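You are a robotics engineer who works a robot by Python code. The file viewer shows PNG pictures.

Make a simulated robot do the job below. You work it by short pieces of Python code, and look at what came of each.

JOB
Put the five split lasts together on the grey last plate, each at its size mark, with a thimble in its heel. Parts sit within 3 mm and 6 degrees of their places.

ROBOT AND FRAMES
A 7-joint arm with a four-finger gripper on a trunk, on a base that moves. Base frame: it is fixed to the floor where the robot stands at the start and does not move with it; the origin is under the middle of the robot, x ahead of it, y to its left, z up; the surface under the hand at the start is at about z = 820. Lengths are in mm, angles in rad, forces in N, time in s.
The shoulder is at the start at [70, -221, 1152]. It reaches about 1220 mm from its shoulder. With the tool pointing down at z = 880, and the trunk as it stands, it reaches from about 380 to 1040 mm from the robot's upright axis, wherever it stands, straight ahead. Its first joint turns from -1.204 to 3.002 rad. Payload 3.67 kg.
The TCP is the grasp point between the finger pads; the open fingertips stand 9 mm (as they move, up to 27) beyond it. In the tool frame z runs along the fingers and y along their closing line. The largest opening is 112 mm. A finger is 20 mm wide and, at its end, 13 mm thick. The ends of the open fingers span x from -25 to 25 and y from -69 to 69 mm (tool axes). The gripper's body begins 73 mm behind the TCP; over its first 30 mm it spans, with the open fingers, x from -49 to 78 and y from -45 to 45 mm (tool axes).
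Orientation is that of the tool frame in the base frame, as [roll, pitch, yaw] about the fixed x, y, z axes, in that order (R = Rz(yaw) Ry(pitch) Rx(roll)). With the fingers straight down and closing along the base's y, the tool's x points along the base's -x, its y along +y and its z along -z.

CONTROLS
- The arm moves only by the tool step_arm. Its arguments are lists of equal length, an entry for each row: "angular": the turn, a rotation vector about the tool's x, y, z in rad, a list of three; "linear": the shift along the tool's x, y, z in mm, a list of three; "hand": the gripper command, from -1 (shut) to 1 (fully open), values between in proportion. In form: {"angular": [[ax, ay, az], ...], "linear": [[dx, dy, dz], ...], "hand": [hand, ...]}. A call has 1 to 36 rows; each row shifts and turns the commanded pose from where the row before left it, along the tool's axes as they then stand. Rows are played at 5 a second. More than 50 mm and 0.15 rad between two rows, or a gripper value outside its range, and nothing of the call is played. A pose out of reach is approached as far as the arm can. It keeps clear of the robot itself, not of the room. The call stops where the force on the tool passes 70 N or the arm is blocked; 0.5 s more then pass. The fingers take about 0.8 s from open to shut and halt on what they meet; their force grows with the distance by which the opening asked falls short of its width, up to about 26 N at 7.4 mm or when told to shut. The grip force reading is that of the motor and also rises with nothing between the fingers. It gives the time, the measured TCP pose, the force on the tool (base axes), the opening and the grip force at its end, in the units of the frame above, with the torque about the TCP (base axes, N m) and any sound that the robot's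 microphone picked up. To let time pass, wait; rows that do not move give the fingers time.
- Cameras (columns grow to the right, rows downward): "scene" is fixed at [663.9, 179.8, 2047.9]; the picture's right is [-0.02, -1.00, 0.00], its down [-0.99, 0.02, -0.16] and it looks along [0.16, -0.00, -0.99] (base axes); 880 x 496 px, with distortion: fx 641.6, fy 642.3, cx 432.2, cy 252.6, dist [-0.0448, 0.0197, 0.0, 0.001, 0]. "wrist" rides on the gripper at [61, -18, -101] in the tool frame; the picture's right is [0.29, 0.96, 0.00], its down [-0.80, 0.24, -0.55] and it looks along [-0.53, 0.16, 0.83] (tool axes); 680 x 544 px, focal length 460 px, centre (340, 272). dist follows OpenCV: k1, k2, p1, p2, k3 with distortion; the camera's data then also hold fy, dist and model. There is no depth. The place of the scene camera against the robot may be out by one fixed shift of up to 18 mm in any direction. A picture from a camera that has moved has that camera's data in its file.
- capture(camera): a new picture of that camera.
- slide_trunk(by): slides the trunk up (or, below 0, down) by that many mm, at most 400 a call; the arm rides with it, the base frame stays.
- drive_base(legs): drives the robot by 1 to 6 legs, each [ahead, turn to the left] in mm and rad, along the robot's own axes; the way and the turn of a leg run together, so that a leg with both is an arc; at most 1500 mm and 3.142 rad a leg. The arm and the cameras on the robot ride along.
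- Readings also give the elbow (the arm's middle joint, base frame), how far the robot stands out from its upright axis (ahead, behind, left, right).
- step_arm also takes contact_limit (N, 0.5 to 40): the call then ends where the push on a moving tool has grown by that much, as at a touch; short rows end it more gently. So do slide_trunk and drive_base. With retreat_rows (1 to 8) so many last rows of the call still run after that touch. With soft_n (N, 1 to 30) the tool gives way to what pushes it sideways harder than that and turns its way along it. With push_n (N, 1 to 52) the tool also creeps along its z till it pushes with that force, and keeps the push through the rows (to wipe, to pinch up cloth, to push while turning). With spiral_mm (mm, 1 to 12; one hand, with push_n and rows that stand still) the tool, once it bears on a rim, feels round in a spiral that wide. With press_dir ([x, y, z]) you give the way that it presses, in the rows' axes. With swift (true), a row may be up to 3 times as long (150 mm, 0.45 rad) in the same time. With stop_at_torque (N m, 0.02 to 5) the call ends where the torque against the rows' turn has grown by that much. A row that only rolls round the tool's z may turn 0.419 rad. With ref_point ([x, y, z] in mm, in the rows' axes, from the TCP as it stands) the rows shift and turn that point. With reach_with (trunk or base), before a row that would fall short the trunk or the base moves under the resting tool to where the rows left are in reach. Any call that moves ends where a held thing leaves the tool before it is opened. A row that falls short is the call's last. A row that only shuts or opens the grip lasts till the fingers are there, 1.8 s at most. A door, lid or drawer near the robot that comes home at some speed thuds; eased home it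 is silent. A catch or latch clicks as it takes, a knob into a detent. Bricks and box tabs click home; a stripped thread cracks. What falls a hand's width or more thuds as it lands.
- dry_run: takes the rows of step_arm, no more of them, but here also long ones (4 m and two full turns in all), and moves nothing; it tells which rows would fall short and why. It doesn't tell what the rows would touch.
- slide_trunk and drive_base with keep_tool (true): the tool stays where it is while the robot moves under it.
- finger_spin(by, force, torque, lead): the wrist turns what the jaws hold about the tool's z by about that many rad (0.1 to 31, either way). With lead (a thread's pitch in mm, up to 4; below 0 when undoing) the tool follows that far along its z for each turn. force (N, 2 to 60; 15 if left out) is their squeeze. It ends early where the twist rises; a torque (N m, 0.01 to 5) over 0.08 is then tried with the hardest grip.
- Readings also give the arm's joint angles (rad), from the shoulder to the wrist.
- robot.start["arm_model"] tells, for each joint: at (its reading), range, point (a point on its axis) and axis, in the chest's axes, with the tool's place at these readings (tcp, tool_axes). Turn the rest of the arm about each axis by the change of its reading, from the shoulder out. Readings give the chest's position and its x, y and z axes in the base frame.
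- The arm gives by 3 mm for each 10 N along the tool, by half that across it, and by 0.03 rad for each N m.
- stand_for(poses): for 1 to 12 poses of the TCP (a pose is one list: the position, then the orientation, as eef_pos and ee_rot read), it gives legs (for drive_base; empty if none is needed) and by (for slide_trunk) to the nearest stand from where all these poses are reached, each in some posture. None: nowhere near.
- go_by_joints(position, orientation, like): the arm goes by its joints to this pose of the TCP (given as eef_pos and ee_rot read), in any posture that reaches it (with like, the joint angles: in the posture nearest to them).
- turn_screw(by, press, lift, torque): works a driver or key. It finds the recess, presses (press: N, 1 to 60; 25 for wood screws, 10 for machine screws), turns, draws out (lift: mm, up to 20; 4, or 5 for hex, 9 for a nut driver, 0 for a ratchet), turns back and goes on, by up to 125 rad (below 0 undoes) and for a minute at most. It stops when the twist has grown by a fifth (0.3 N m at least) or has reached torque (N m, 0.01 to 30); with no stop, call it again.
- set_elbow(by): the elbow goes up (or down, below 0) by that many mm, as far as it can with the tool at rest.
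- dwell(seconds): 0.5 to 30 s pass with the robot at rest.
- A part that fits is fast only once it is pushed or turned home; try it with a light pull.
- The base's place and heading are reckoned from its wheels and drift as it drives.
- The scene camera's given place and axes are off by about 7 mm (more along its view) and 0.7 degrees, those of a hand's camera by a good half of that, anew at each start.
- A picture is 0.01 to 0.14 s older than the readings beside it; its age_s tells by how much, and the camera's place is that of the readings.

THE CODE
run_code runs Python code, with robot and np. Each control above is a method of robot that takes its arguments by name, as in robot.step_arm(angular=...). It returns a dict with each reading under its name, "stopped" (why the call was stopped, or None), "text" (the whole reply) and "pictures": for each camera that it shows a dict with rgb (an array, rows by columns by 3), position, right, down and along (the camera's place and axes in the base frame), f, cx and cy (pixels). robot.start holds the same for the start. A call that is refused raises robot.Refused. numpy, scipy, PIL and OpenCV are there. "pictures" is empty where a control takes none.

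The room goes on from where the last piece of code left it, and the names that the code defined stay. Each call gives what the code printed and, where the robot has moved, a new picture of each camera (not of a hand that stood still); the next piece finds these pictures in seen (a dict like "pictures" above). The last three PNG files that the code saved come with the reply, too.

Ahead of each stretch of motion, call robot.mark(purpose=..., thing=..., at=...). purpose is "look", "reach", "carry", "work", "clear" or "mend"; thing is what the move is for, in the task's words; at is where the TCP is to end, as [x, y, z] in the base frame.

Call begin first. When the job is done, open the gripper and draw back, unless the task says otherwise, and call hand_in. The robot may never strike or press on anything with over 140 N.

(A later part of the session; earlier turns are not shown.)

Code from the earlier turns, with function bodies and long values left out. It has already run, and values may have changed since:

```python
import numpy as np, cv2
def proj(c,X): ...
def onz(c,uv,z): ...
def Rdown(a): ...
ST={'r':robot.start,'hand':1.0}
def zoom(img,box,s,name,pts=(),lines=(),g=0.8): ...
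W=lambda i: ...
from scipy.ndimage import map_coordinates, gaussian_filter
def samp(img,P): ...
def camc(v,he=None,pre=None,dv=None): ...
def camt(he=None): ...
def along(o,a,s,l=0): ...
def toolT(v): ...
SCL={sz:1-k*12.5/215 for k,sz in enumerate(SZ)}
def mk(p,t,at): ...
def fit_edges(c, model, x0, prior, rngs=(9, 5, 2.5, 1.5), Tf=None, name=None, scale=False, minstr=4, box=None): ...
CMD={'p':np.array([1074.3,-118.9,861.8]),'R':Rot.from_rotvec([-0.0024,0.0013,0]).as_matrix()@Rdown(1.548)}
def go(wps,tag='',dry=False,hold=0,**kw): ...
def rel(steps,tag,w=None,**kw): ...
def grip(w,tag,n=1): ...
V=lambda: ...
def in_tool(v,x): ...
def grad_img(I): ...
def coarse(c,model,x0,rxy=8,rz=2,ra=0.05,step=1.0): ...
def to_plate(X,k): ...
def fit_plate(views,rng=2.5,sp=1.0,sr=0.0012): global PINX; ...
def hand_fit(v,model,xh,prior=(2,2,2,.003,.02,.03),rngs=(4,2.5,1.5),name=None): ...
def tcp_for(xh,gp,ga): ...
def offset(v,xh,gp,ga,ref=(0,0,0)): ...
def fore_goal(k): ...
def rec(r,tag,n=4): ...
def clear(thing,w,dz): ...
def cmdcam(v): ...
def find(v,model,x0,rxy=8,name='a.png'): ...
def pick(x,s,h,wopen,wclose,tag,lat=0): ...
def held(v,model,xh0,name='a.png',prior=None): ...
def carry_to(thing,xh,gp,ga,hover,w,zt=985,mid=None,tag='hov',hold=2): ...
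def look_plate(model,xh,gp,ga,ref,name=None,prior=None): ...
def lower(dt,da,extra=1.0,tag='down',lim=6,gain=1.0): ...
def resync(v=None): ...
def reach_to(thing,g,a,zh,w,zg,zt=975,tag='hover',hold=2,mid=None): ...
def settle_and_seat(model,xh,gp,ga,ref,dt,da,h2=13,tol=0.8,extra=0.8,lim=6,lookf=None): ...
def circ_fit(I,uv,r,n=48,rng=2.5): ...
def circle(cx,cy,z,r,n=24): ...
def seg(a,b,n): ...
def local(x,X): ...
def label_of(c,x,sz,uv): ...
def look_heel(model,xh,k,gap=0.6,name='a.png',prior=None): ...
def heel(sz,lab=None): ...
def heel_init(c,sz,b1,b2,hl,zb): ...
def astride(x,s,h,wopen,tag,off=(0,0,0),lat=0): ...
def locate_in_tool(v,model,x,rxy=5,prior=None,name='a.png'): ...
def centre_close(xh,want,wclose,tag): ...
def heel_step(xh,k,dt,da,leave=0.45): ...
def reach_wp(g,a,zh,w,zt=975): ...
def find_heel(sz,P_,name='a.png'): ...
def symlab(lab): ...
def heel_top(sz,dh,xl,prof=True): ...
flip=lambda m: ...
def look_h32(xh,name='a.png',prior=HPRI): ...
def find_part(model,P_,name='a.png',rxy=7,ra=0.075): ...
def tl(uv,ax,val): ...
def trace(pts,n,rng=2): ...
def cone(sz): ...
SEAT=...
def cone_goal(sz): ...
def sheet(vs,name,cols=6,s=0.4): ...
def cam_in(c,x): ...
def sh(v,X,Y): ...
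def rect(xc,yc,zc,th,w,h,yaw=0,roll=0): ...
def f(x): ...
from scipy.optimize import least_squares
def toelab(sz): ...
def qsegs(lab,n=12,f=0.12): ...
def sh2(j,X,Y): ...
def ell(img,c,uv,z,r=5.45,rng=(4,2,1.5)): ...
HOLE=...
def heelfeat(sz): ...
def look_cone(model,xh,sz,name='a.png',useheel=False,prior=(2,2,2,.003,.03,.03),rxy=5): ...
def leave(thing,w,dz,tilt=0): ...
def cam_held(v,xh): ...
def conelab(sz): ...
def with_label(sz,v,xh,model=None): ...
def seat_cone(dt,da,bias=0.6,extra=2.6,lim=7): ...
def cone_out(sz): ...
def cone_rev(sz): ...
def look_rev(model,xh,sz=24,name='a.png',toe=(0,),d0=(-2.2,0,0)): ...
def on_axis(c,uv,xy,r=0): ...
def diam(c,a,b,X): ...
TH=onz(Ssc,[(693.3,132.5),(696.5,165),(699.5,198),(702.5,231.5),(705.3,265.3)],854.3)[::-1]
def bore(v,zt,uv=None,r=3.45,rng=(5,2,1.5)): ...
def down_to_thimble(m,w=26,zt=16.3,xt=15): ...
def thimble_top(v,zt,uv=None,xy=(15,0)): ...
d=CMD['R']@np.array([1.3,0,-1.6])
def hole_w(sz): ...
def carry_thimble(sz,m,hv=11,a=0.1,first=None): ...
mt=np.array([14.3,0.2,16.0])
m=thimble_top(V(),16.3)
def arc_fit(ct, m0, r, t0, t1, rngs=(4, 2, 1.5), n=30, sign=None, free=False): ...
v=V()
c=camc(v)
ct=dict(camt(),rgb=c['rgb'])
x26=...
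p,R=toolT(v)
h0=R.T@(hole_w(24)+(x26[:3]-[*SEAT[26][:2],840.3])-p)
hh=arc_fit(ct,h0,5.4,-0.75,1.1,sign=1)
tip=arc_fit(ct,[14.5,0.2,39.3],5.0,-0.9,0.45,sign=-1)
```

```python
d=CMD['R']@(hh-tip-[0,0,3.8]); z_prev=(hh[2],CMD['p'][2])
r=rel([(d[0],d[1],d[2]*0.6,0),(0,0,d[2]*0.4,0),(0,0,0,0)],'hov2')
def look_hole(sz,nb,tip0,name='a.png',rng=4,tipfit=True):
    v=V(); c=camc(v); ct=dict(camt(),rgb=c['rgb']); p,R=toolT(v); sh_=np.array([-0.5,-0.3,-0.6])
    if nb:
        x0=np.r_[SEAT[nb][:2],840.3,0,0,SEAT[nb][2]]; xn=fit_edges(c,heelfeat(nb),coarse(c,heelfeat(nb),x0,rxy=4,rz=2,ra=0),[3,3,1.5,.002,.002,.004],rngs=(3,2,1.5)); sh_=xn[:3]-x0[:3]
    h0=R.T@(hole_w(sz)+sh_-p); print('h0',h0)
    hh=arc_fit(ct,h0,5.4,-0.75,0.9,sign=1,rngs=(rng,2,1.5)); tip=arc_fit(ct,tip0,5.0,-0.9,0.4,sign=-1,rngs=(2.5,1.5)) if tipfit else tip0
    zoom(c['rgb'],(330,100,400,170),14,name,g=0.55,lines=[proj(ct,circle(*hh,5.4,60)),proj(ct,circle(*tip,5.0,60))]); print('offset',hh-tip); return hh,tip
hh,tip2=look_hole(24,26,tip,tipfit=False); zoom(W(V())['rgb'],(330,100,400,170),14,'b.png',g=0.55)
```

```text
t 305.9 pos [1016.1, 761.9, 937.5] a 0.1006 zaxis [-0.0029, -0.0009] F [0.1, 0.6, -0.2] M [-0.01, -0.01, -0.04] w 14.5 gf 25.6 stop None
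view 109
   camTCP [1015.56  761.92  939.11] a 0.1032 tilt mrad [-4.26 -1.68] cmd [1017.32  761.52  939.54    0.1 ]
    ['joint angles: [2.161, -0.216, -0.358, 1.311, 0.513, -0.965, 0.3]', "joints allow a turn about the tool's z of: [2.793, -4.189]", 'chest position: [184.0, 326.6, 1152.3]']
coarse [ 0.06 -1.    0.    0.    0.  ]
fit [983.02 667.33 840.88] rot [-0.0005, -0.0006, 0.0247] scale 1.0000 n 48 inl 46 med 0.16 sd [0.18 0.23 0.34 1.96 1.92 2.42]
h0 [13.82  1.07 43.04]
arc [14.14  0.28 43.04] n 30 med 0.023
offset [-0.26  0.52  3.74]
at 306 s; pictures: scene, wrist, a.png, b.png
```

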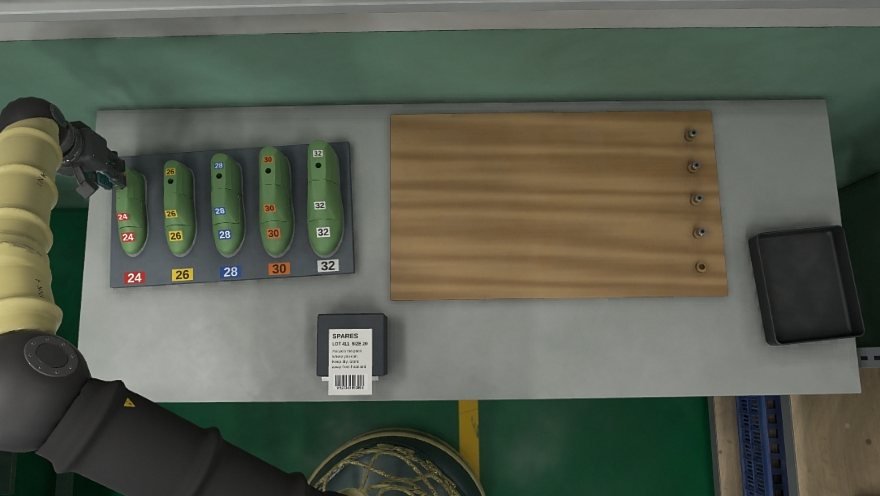

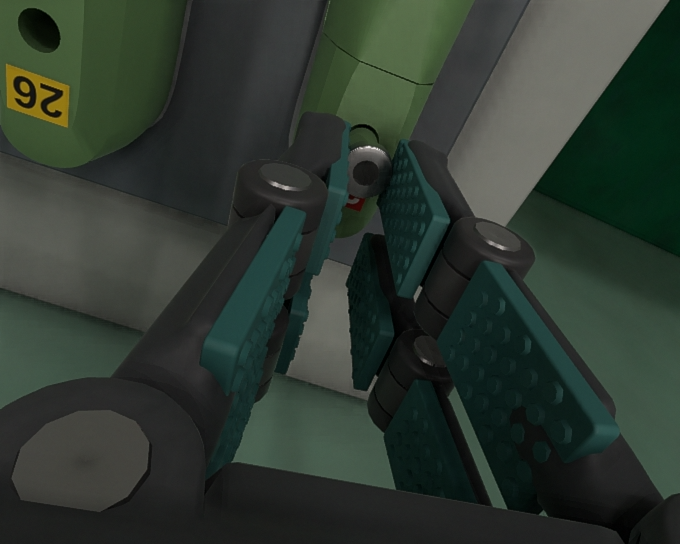

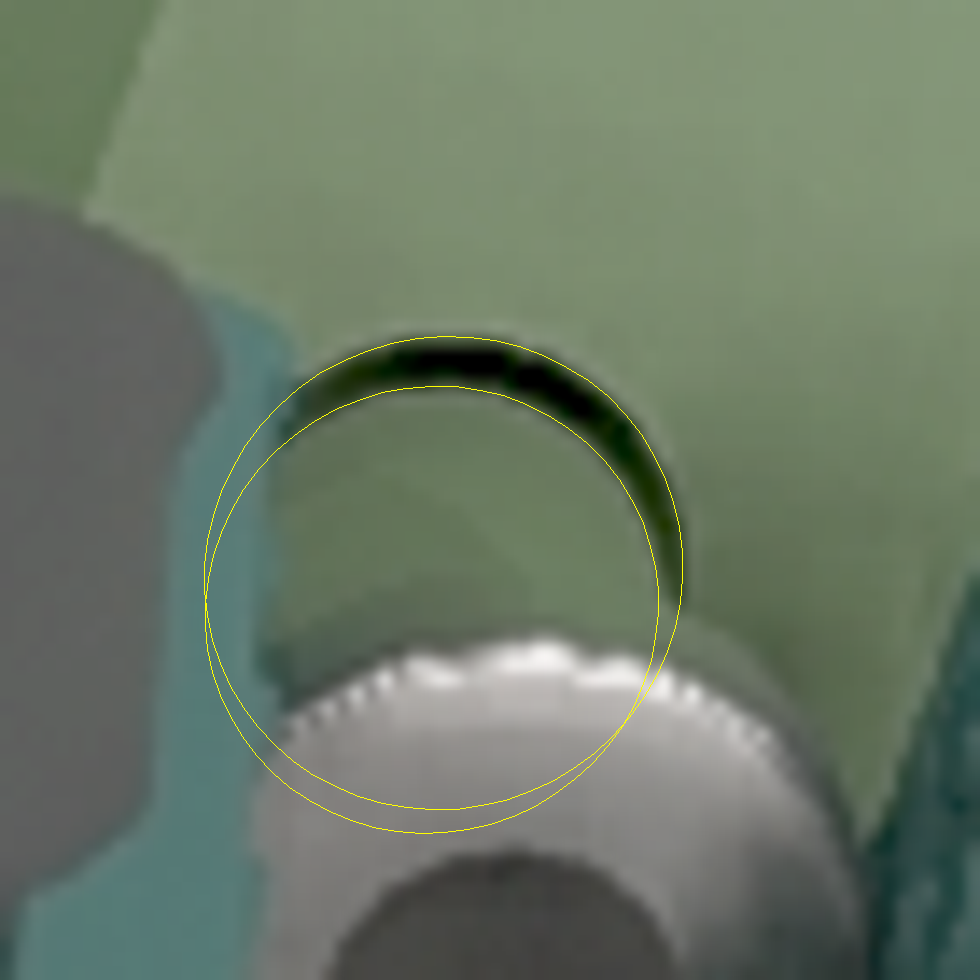

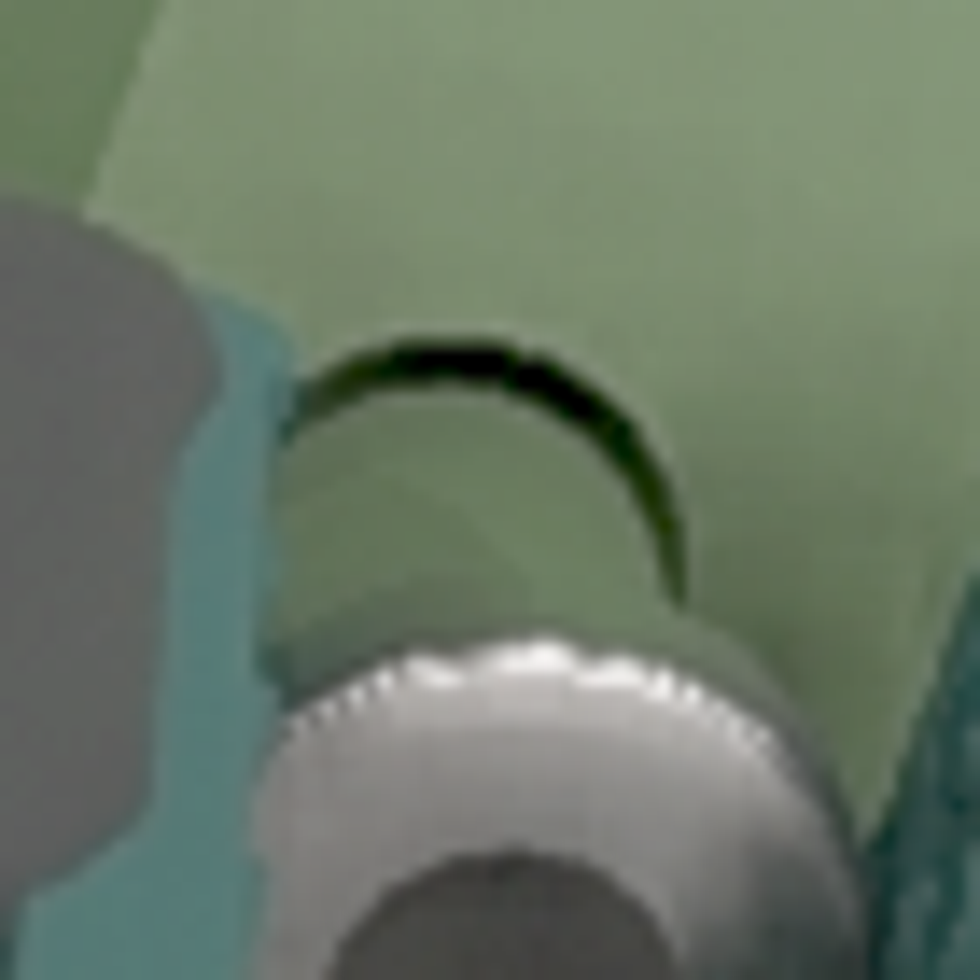

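```python
d=CMD['R']@np.array([-0.1,0.4,0])
r=rel([(d[0],d[1],-1.2,0),(0,0,-1.8,0),(0,0,-2.0,0)]+[(0,0,-3.6,0)]*4,'insert',contact_limit=4)
m=thimble_top(V(),16.3); zoom(W(V())['rgb'],(300,60,440,220),7,'a.png',g=0.55)
```

```text
t 307.5 pos [1016.9, 762.6, 931.9] a 0.1006 zaxis [-0.0029, -0.0009] F [-0.3, -0.4, 0.3] M [0.0, -0.01, 0.0] w 14.5 gf 25.3 stop stopped in row 5: the force on the tool changed by as much as was asked; the commanded pose now lies on the row's line, as far along as the tool got
view 110
   camTCP [1015.32  763.03  931.69] a 0.1014 tilt mrad [-5.1  -0.53] cmd [1017.38  761.93  920.14    0.1 ]
    ['joint angles: [2.154, -0.215, -0.356, 1.309, 0.513, -0.958, 0.3]', "joints allow a turn about the tool's z of: [2.793, -4.189]", 'chest position: [184.2, 326.7, 1152.3]']
bore [14.12  0.35 16.3 ] r 3.511 e 0.032
top by size [14.25  0.29 15.94]
at 307 s; pictures: scene, wrist, a.png
```

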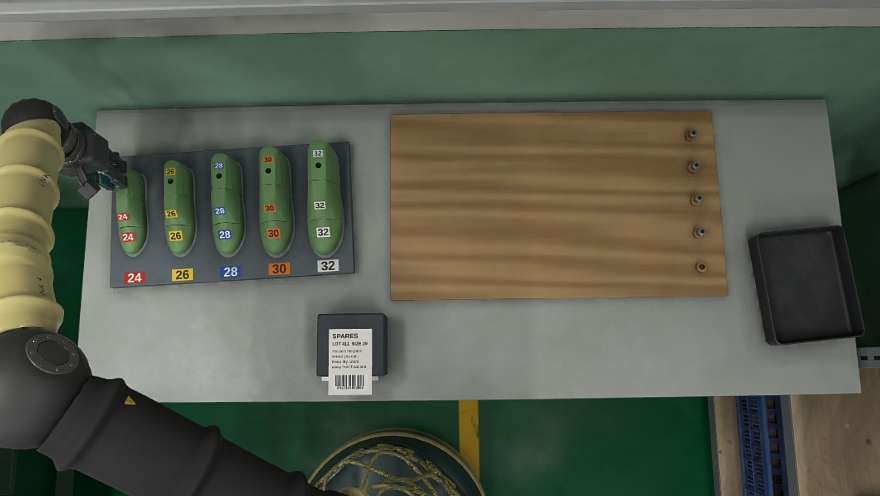

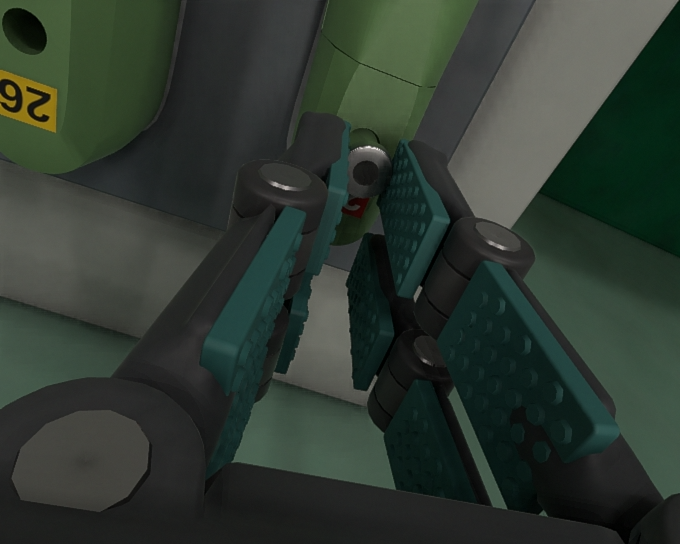

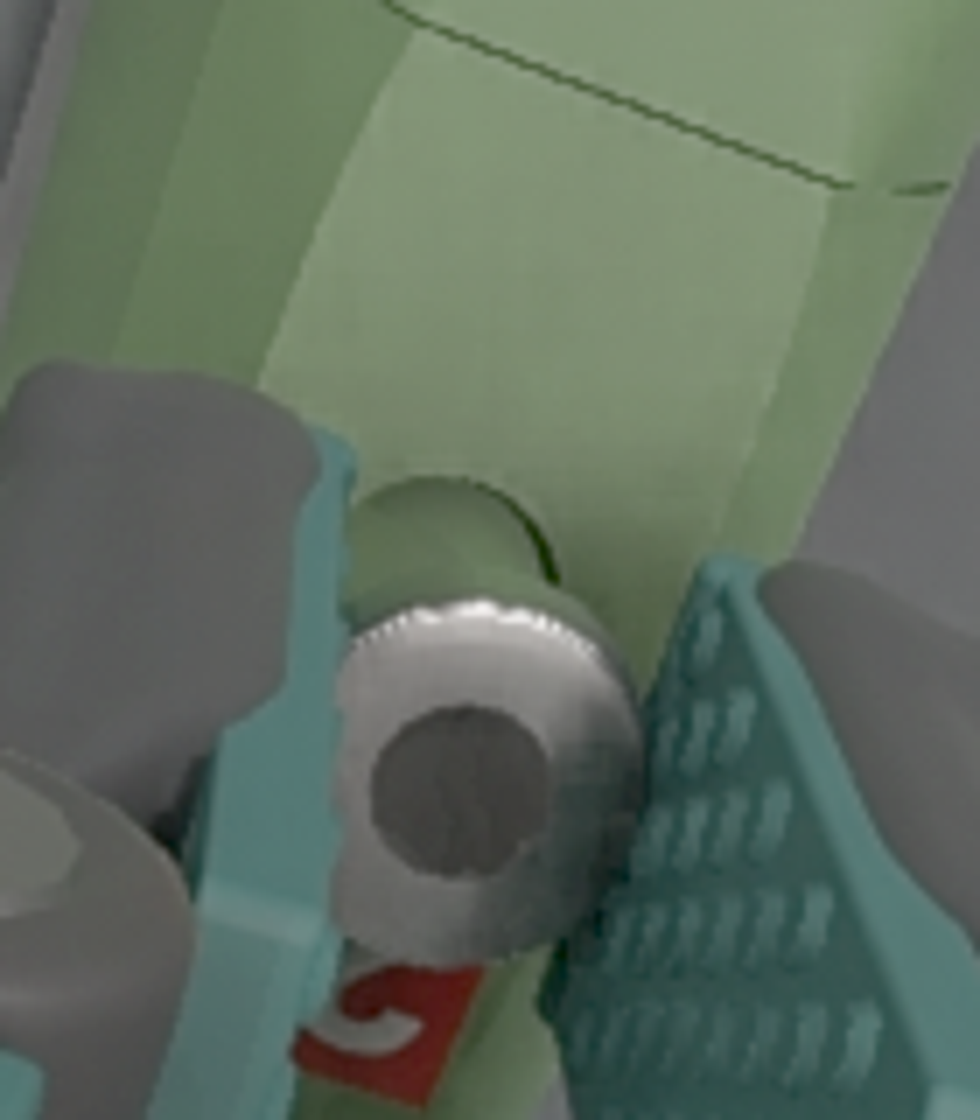

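```python
hh,_=look_hole(24,26,tip,tipfit=False,rng=3)
```

```text
coarse [ 0.05 -2.    1.   -1.    0.  ]
fit [982.35 668.01 839.44] rot [0.0001, -0.0005, 0.0266] scale 1.0000 n 36 inl 36 med 0.13 sd [0.19 0.24 0.36 1.99 1.93 2.79]
h0 [14.3   0.61 37.06]
arc [14.66  0.03 37.06] n 30 med 0.028
offset [ 0.26  0.26 -2.24]
at 307 s; pictures: a.png
```

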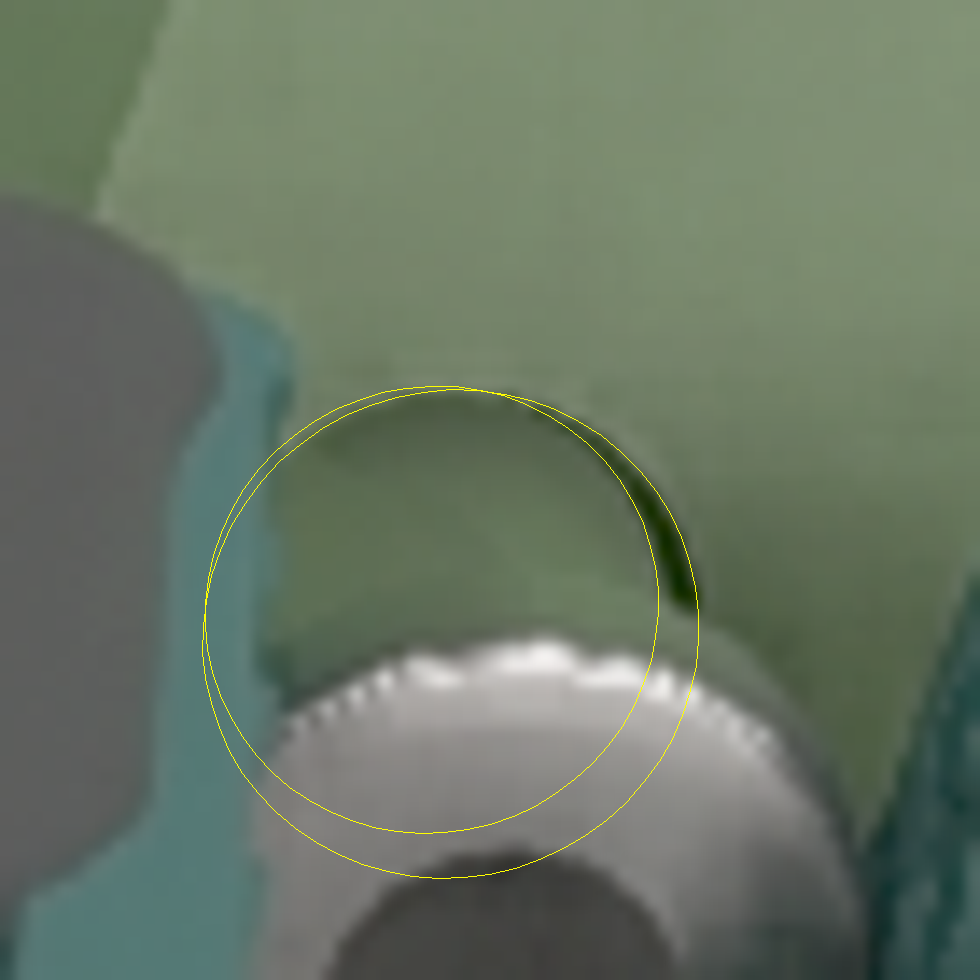

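```python
d=CMD['R']@np.array([-0.3,0.55,0])
r=rel([(d[0],d[1],0.3,0),(0,0,-1.5,0),(0,0,-2.0,0)]+[(0,0,-3.0,0)]*3,'insert',contact_limit=7)
m=thimble_top(V(),16.3); hh,_=look_hole(24,26,tip,tipfit=False,rng=3,name='b.png'); zoom(W(V())['rgb'],(300,60,440,220),7,'a.png',g=0.55)
```

```text
t 309.1 pos [1017.1, 763.9, 920.9] a 0.1026 zaxis [0.0031, -0.0013] F [-0.9, 0.4, -0.8] M [0.02, 0.06, 0.0] w 14.5 gf 25.5 stop None
view 111
   camTCP [1015.62  761.64  921.13] a 0.1024 tilt mrad [ 3.08 -1.94] cmd [1017.62  762.51  919.49    0.1 ]
    ['joint angles: [2.142, -0.215, -0.354, 1.311, 0.513, -0.939, 0.3]', "joints allow a turn about the tool's z of: [2.793, -4.189]", 'chest position: [184.0, 326.6, 1152.3]']
bore [14.11  0.38 16.3 ] r 3.530 e 0.028
top by size [14.47  0.21 15.32]
coarse [ 0.03 -3.    1.    2.    0.  ]
fit [981.75 666.86 840.23] rot [0.0001, -0.0002, 0.0259] scale 1.0000 n 22 inl 22 med 0.16 sd [0.26 0.3  0.5  2.   1.94 2.78]
h0 [15.43  1.01 25.61]
arc [15.32 -0.01 25.61] n 22 med 0.023
offset [  0.92   0.23 -13.69]
at 309 s; pictures: scene, wrist, b.png, a.png
```

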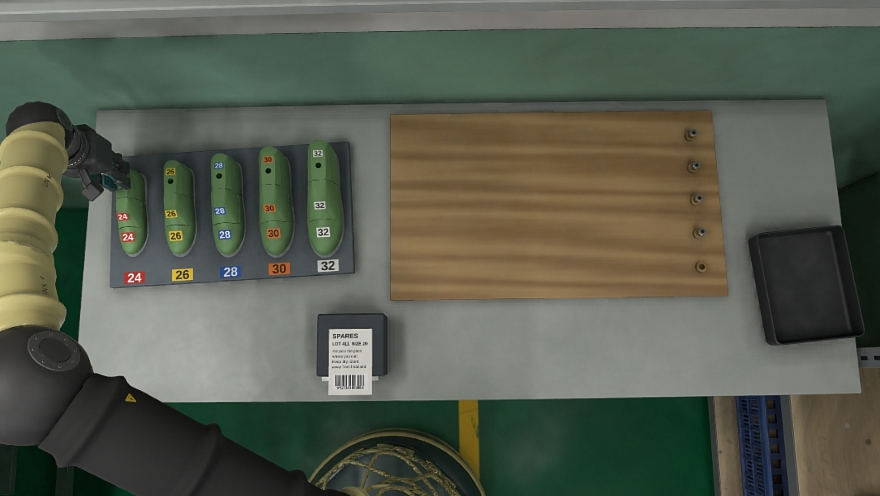

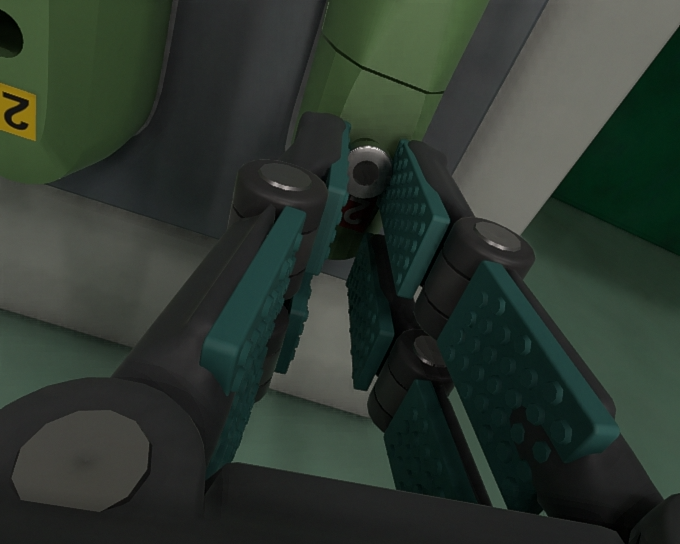

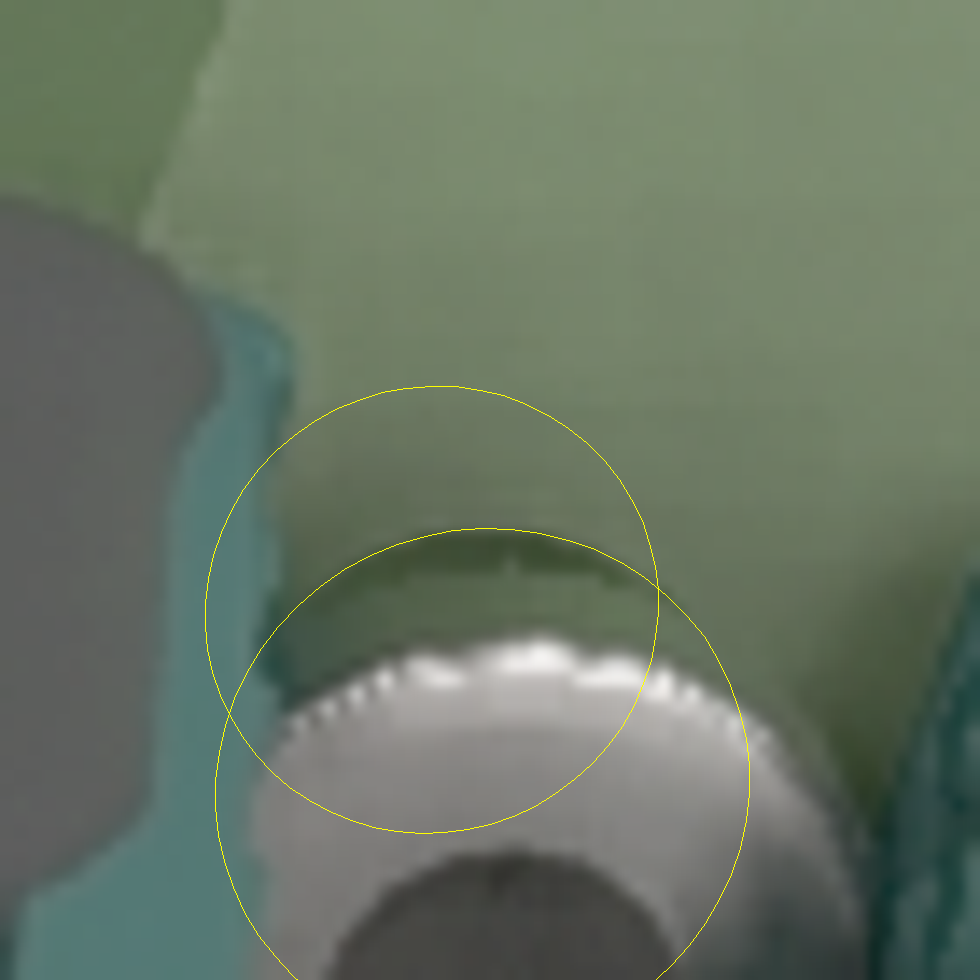

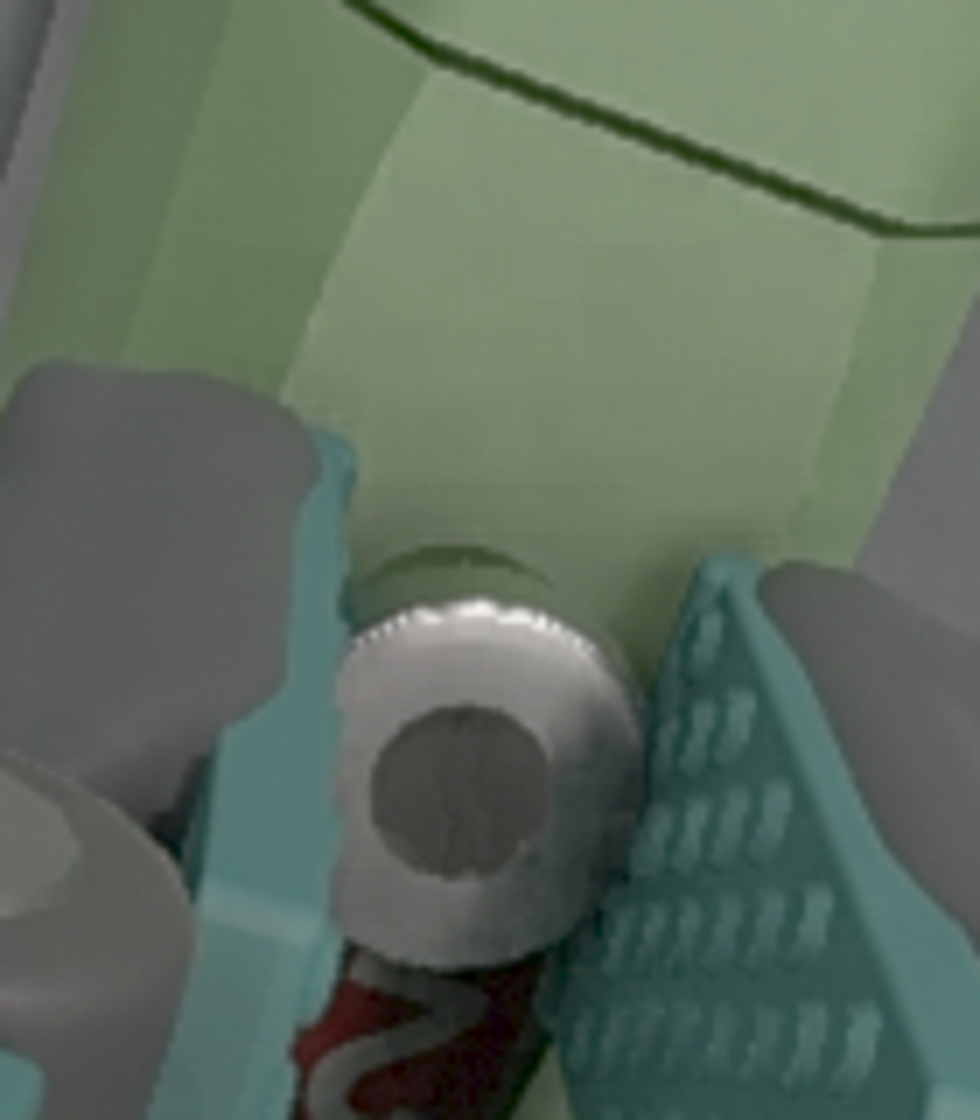

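```python
d=CMD['R']@np.array([0.6,0,0])
r=rel([(d[0],d[1],-1.6,0),(0,0,-1.6,0),(0,0,-1.6,0)],'insert',contact_limit=3)
m=thimble_top(V(),16.3); zoom(W(V())['rgb'],(300,60,440,220),7,'a.png',g=0.55)
```

```text
t 310.5 pos [1016.0, 761.7, 917.3] a 0.1026 zaxis [0.0031, -0.0013] F [-1.0, -0.5, 1.5] M [0.01, 0.01, -0.02] w 14.5 gf 26.0 stop stopped in row 3: the force on the tool changed by as much as was asked; the commanded pose now lies on the row's line, as far along as the tool got
view 112
   camTCP [1016.23  762.81  916.53] a 0.1026 tilt mrad [ 3.26 -2.4 ] cmd [1017.03  762.45  914.69    0.1 ]
    ['joint angles: [2.14, -0.215, -0.353, 1.312, 0.513, -0.934, 0.302]', "joints allow a turn about the tool's z of: [2.793, -4.189]", 'chest position: [183.9, 326.5, 1152.3]']
bore [14.12  0.36 16.3 ] r 3.522 e 0.034
top by size [14.38  0.24 15.58]
at 310 s; pictures: scene, wrist, a.png
```

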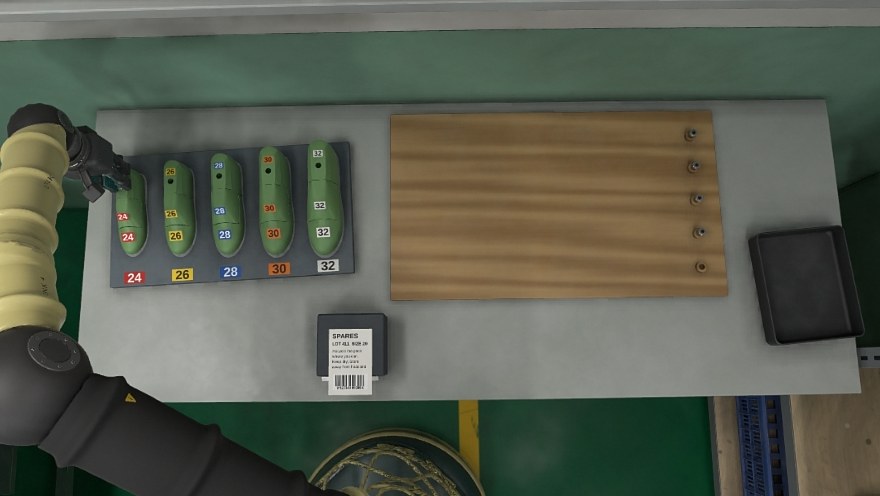

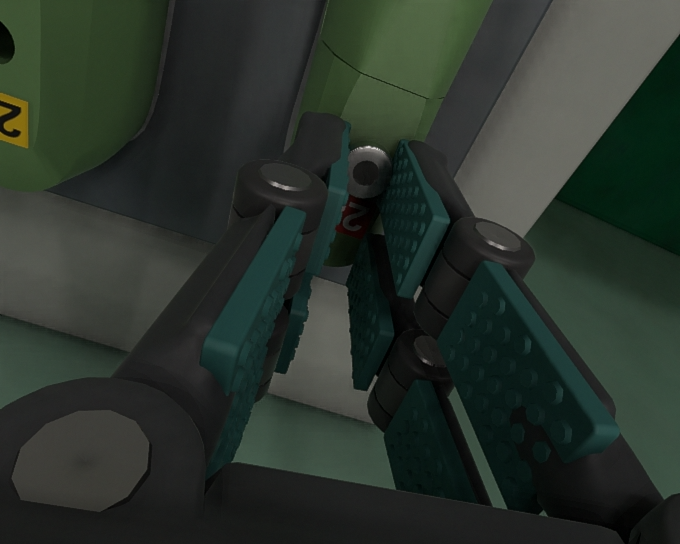

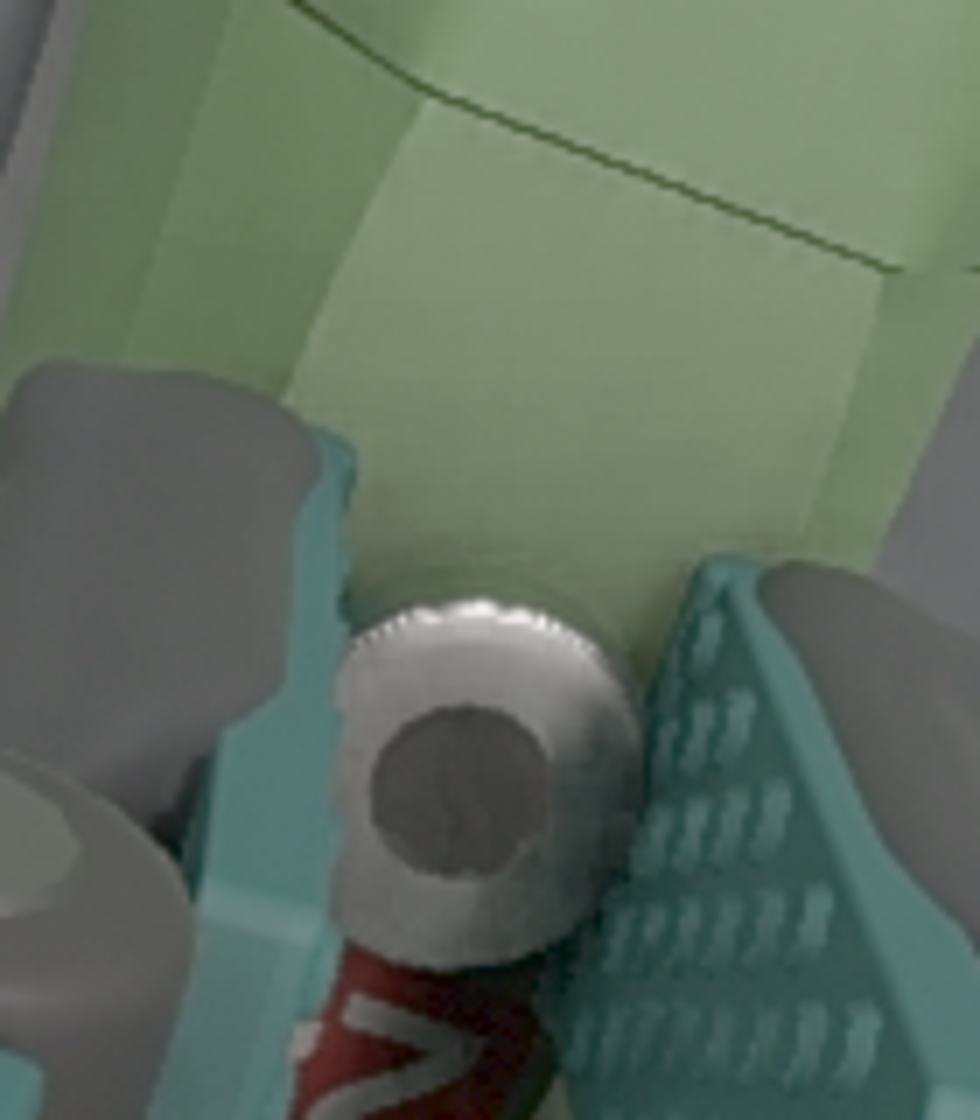

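```python
mk('clear','thimble for last 24',CMD['p']+[0,0,20])
r=rel([(0,0,0.8,0),(0,0,7,0),(0,0,12,0)],'clear',w=28)
def check_thimble(sz,name='a.png'):
    v=V(); c=camc(v); H=72*SCL[sz]; x0=np.r_[SEAT[sz][:2],840.3,0,0,SEAT[sz][2]]; p,R=toolT(v)
    t0=R.T@(hole_w(sz)+[0,0,4]-p); ct=dict(camt(),rgb=c['rgb']); u=proj(ct,t0)[0]
    g=c['rgb'].astype(float); gg=gaussian_filter(g.mean(2),4)-gaussian_filter(g.mean(2),10); y0,x0_=int(u[1])-12,int(u[0])-12; k=np.unravel_index(gg[y0:y0+25,x0_:x0_+25].argmin(),(25,25)); u=(x0_+k[1],y0+k[0])
    m=thimble_top(v,t0[2],uv=u); print('expected top',t0,'height over heel by size',t0[2]+4-m[2])
    zoom(c['rgb'],(int(u[0]-70),max(0,int(u[1]-80)),int(u[0]+70),int(u[1]+80)),6,name,g=0.6,lines=[proj(ct,circle(*m,3.5))]); return m
m=check_thimble(24)
```

```text
t 311.7 pos [1016.7, 761.5, 938.9] a 0.1026 zaxis [0.0052, -0.0021] F [0.0, 0.2, 1.0] M [0.0, 0.0, -0.02] w 27.6 gf 0.0 stop None
view 113
   camTCP [1015.49  760.99  937.68] a 0.1051 tilt mrad [ 3.42 -1.06] cmd [1017.03  762.45  936.33    0.1 ]
    ['joint angles: [2.164, -0.215, -0.353, 1.316, 0.504, -0.955, 0.304]', "joints allow a turn about the tool's z of: [2.793, -4.189]", 'chest position: [183.8, 326.6, 1152.3]']
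bore [14.83  0.63 38.07] r 3.445 e 0.012
top by size [14.17  0.95 40.28]
expected top [13.09  1.99 38.07] height over heel by size 1.7942519292694072
at 312 s; pictures: scene, wrist, a.png
```

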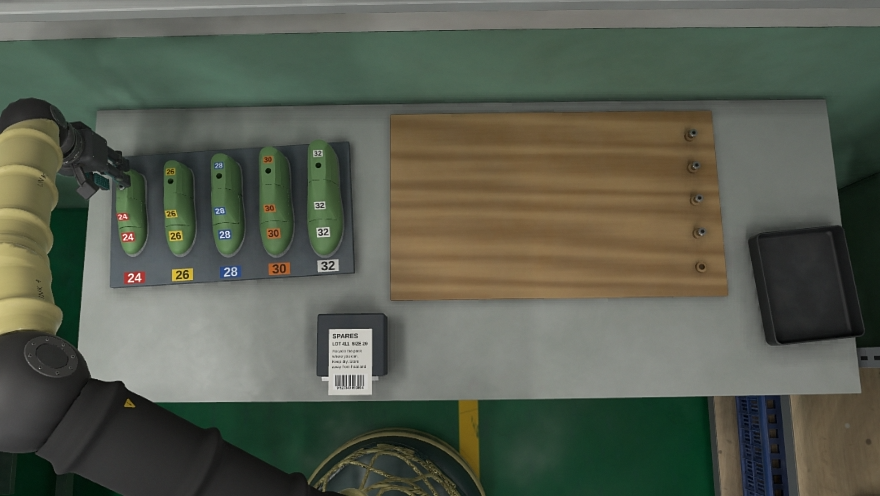

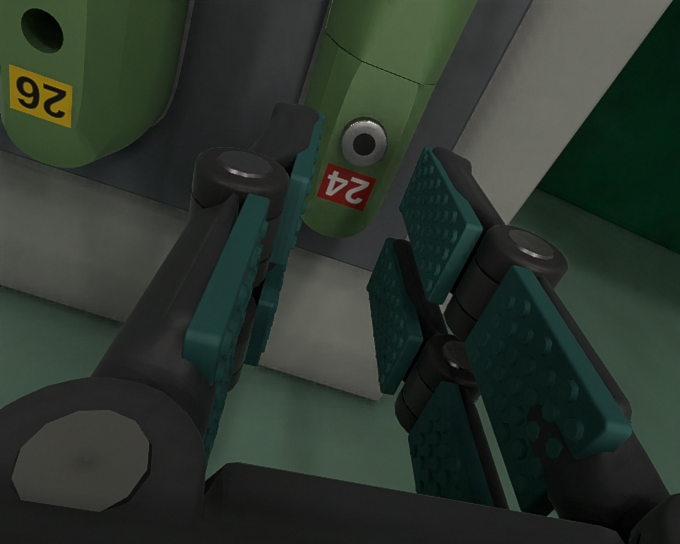

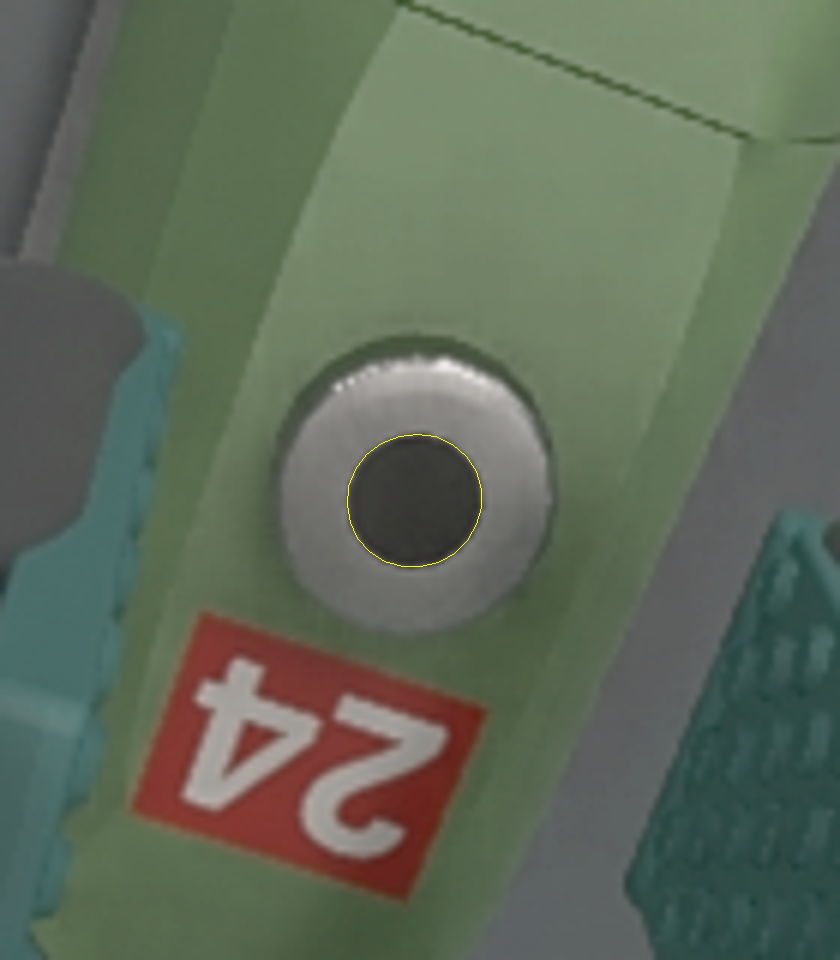

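```python
def reach_thimble(i,aT=-0.6,zh=889,off=(0,0)):
    g=np.array(along(TH[i],aT,15))+off; p=CMD['p']; a0=ST['a']; mk('reach','thimble',(*g,871))
    u=g-p[:2]; L=np.linalg.norm(u); u/=L; k=max(0.3,(p[1]-300)/(p[1]-g[1])); q=p[:2]+u*L*k; q[0]=min(q[0],1030)
    wp=[(*(p[:2]+u*14),max(p[2]+8,960),a0-0.01,28),(*q,962,a0+(aT-a0)*k,28),(g[0]-max(0,min(18,(g[0]-1030)*0.3))-u[0]*20,g[1]-u[1]*20,918,aT+0.02,28),(*g,zh+10,aT,28),(*g,zh,aT,28)]
    r=go(wp,'thimble hover',blend=45,acc=13,hold=3); return find_thimble(i)
def find_thimble(i,name='a.png'):
    v=V(); c=camc(v); p,R=toolT(v); t0=R.T@(TH[i]-p); ct=dict(camt(),rgb=c['rgb']); u=proj(ct,t0)[0]
    g=c['rgb'].astype(float); gb=g[...,2]-0.5*g[...,0]; gg=gaussian_filter(gb,4)-gaussian_filter(gb,11); y0,x0_=int(u[1])-14,int(u[0])-14; k=np.unravel_index(gg[y0:y0+29,x0_:x0_+29].argmin(),(29,29)); u=(x0_+k[1],y0+k[0])
    m=thimble_top(v,t0[2],uv=u); print('by readings z',t0[2],'world',p+R@m)
    zoom(c['rgb'],(int(u[0]-70),max(0,int(u[1]-80)),int(u[0]+70),int(u[1]+60)),5,name,g=0.6,lines=[proj(ct,circle(*m,3.5))]); return m
m=reach_thimble(1)
```

```text
t 319.1 pos [897.6, -335.9, 888.5] a -0.5986 zaxis [0.0003, 0.0005] F [0.8, -0.3, -0.3] M [0.03, -0.01, 0.02] w 27.6 gf 0.1 stop None
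view 114
   camTCP [ 898.25 -336.43  889.23] a -0.5966 tilt mrad [-0.9   0.99] cmd [ 895.99 -335.19  889.     -0.6 ]
    ['mean force: [-0.07, -0.01, -0.33]', 'joint angles: [2.683, 0.808, -1.539, 1.662, 0.661, -0.757, -0.71]', "joints allow a turn about the tool's z of: [4.014, -2.618]", 'chest position: [199.3, 310.3, 1153.8]']
bore [17.01  1.75 34.95] r 3.519 e 0.012
top by size [17.23  1.63 34.2 ]
by readings z 34.94942544670441 world [ 884.89 -325.37  855.05]
at 319 s; pictures: scene, wrist, a.png
```

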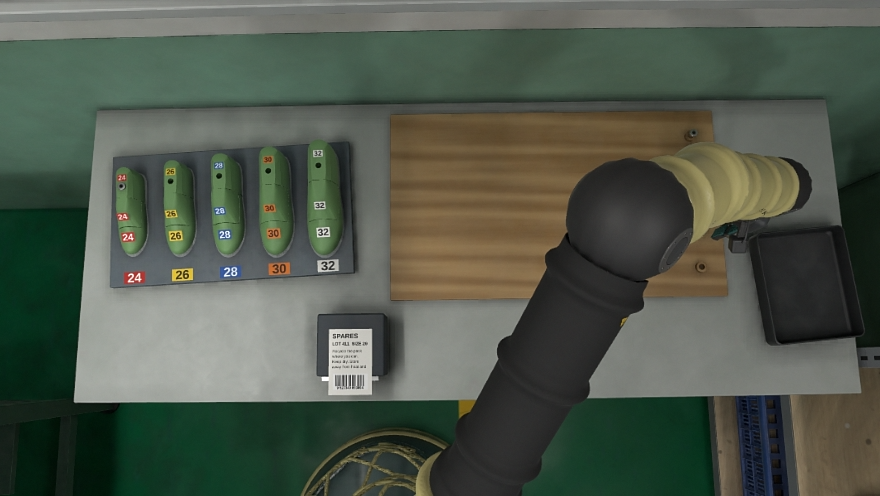

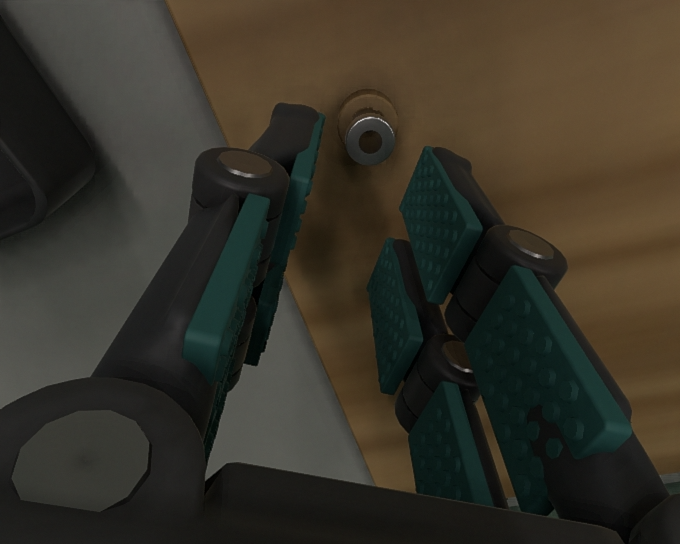

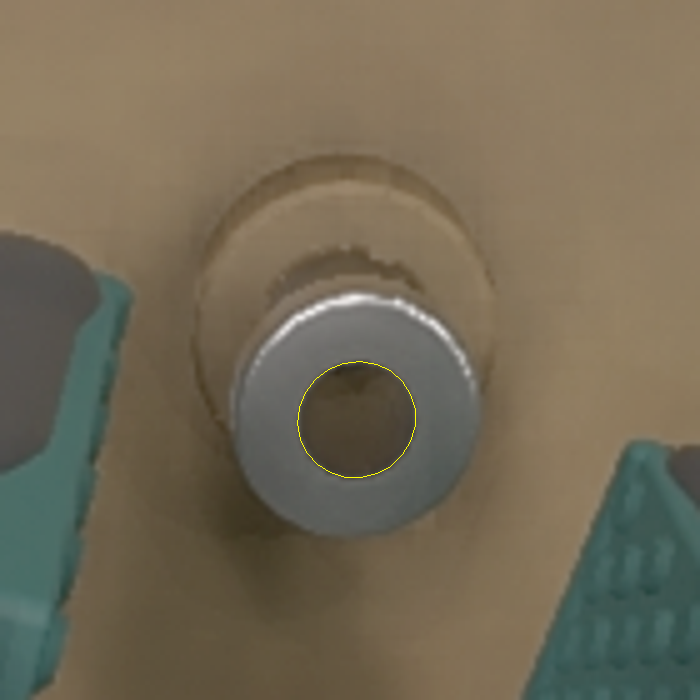

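```python
def astride_thimble(m,zt=15.3,gx=0.5,w=22):
    d=CMD['R']@((m-[15,0.2,zt])*[gx,1,1])
    r=rel([(d[0]*0.6,d[1]*0.6,d[2]*0.3,0),(d[0]*0.4,d[1]*0.4,d[2]*0.35,0),(0,0,d[2]*0.23,0),(0,0,d[2]*0.12,0),(0,0,0,0),(0,0,0,0)],'astride',w=[28,26,24,w,w,w]); return thimble_top(V(),16.0)
m=astride_thimble(m)
```

```text
t 321.5 pos [898.3, -332.9, 871.8] a -0.6006 zaxis [0.0015, 0.0021] F [-0.4, 0.0, -0.3] M [-0.01, 0.02, 0.0] w 22.2 gf 0.1 stop None
view 115
   camTCP [ 896.98 -332.64  870.71] a -0.5981 tilt mrad [-0.33  3.81] cmd [ 895.88 -333.38  870.1    -0.6 ]
    ['mean force: [-0.03, 0.09, -0.07]', 'joint angles: [2.684, 0.826, -1.522, 1.669, 0.665, -0.728, -0.712]', "joints allow a turn about the tool's z of: [4.014, -2.618]", 'chest position: [199.7, 309.9, 1153.9]']
bore [14.55 -1.19 16.  ] r 3.475 e 0.017
top by size [14.25 -1.06 16.84]
at 322 s; pictures: scene, wrist
```

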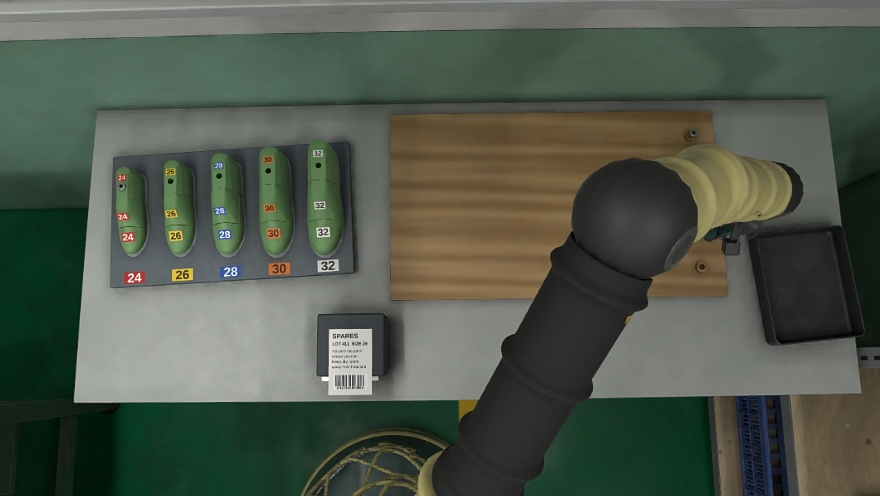

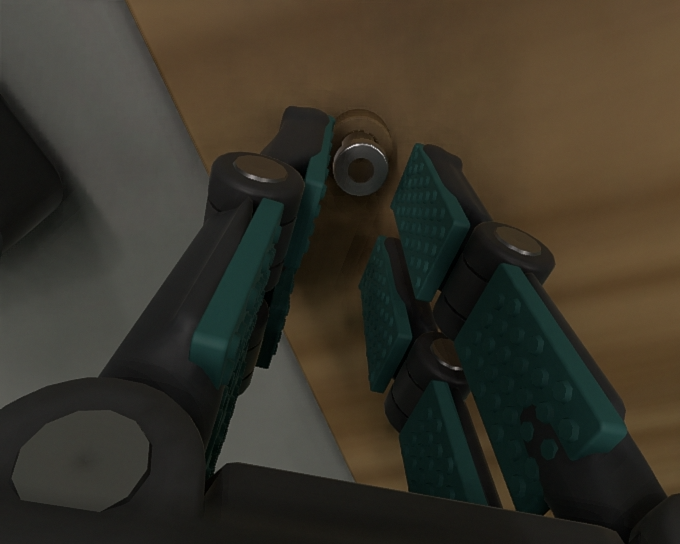

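```python
def close_thimble(m,gy=0.7,gz=0.7,gx=0.3):
    d=CMD['R']@((m-[15,0.2,15.5])*[gx,gy,gz]); w=ST['w']
    r=rel([(*d,0),(0,0,0,0),(0,0,0,0)],'closed',w=[w,w,4]) if np.linalg.norm(d)>0.5 else grip(4,'closed')
    m=thimble_top(V(),16.0); zoom(W(V())['rgb'],(310,90,430,220),6,'a.png',g=0.55,lines=[proj(camt(),circle(*m,3.5))]); return m
m=close_thimble(m)
```

```text
t 322.4 pos [896.1, -332.9, 871.0] a -0.6026 zaxis [-0.0026, -0.0038] F [-1.4, 0.5, 1.0] M [-0.03, 0.01, -0.01] w 15.0 gf 24.0 stop None
view 116
   camTCP [ 896.78 -332.13  870.88] a -0.5997 tilt mrad [-1.99 -5.  ] cmd [ 895.56 -334.23  869.16   -0.6 ]
    ['mean force: [0.03, -0.17, 0.04]', 'joint angles: [2.681, 0.827, -1.52, 1.669, 0.665, -0.721, -0.71]', "joints allow a turn about the tool's z of: [4.014, -2.618]", 'chest position: [198.9, 310.7, 1153.8]']
bore [14.05 -0.65 16.  ] r 4.043 e 0.175
top by size [19.78 -3.21  0.29]
at 322 s; pictures: scene, wrist, a.png
```

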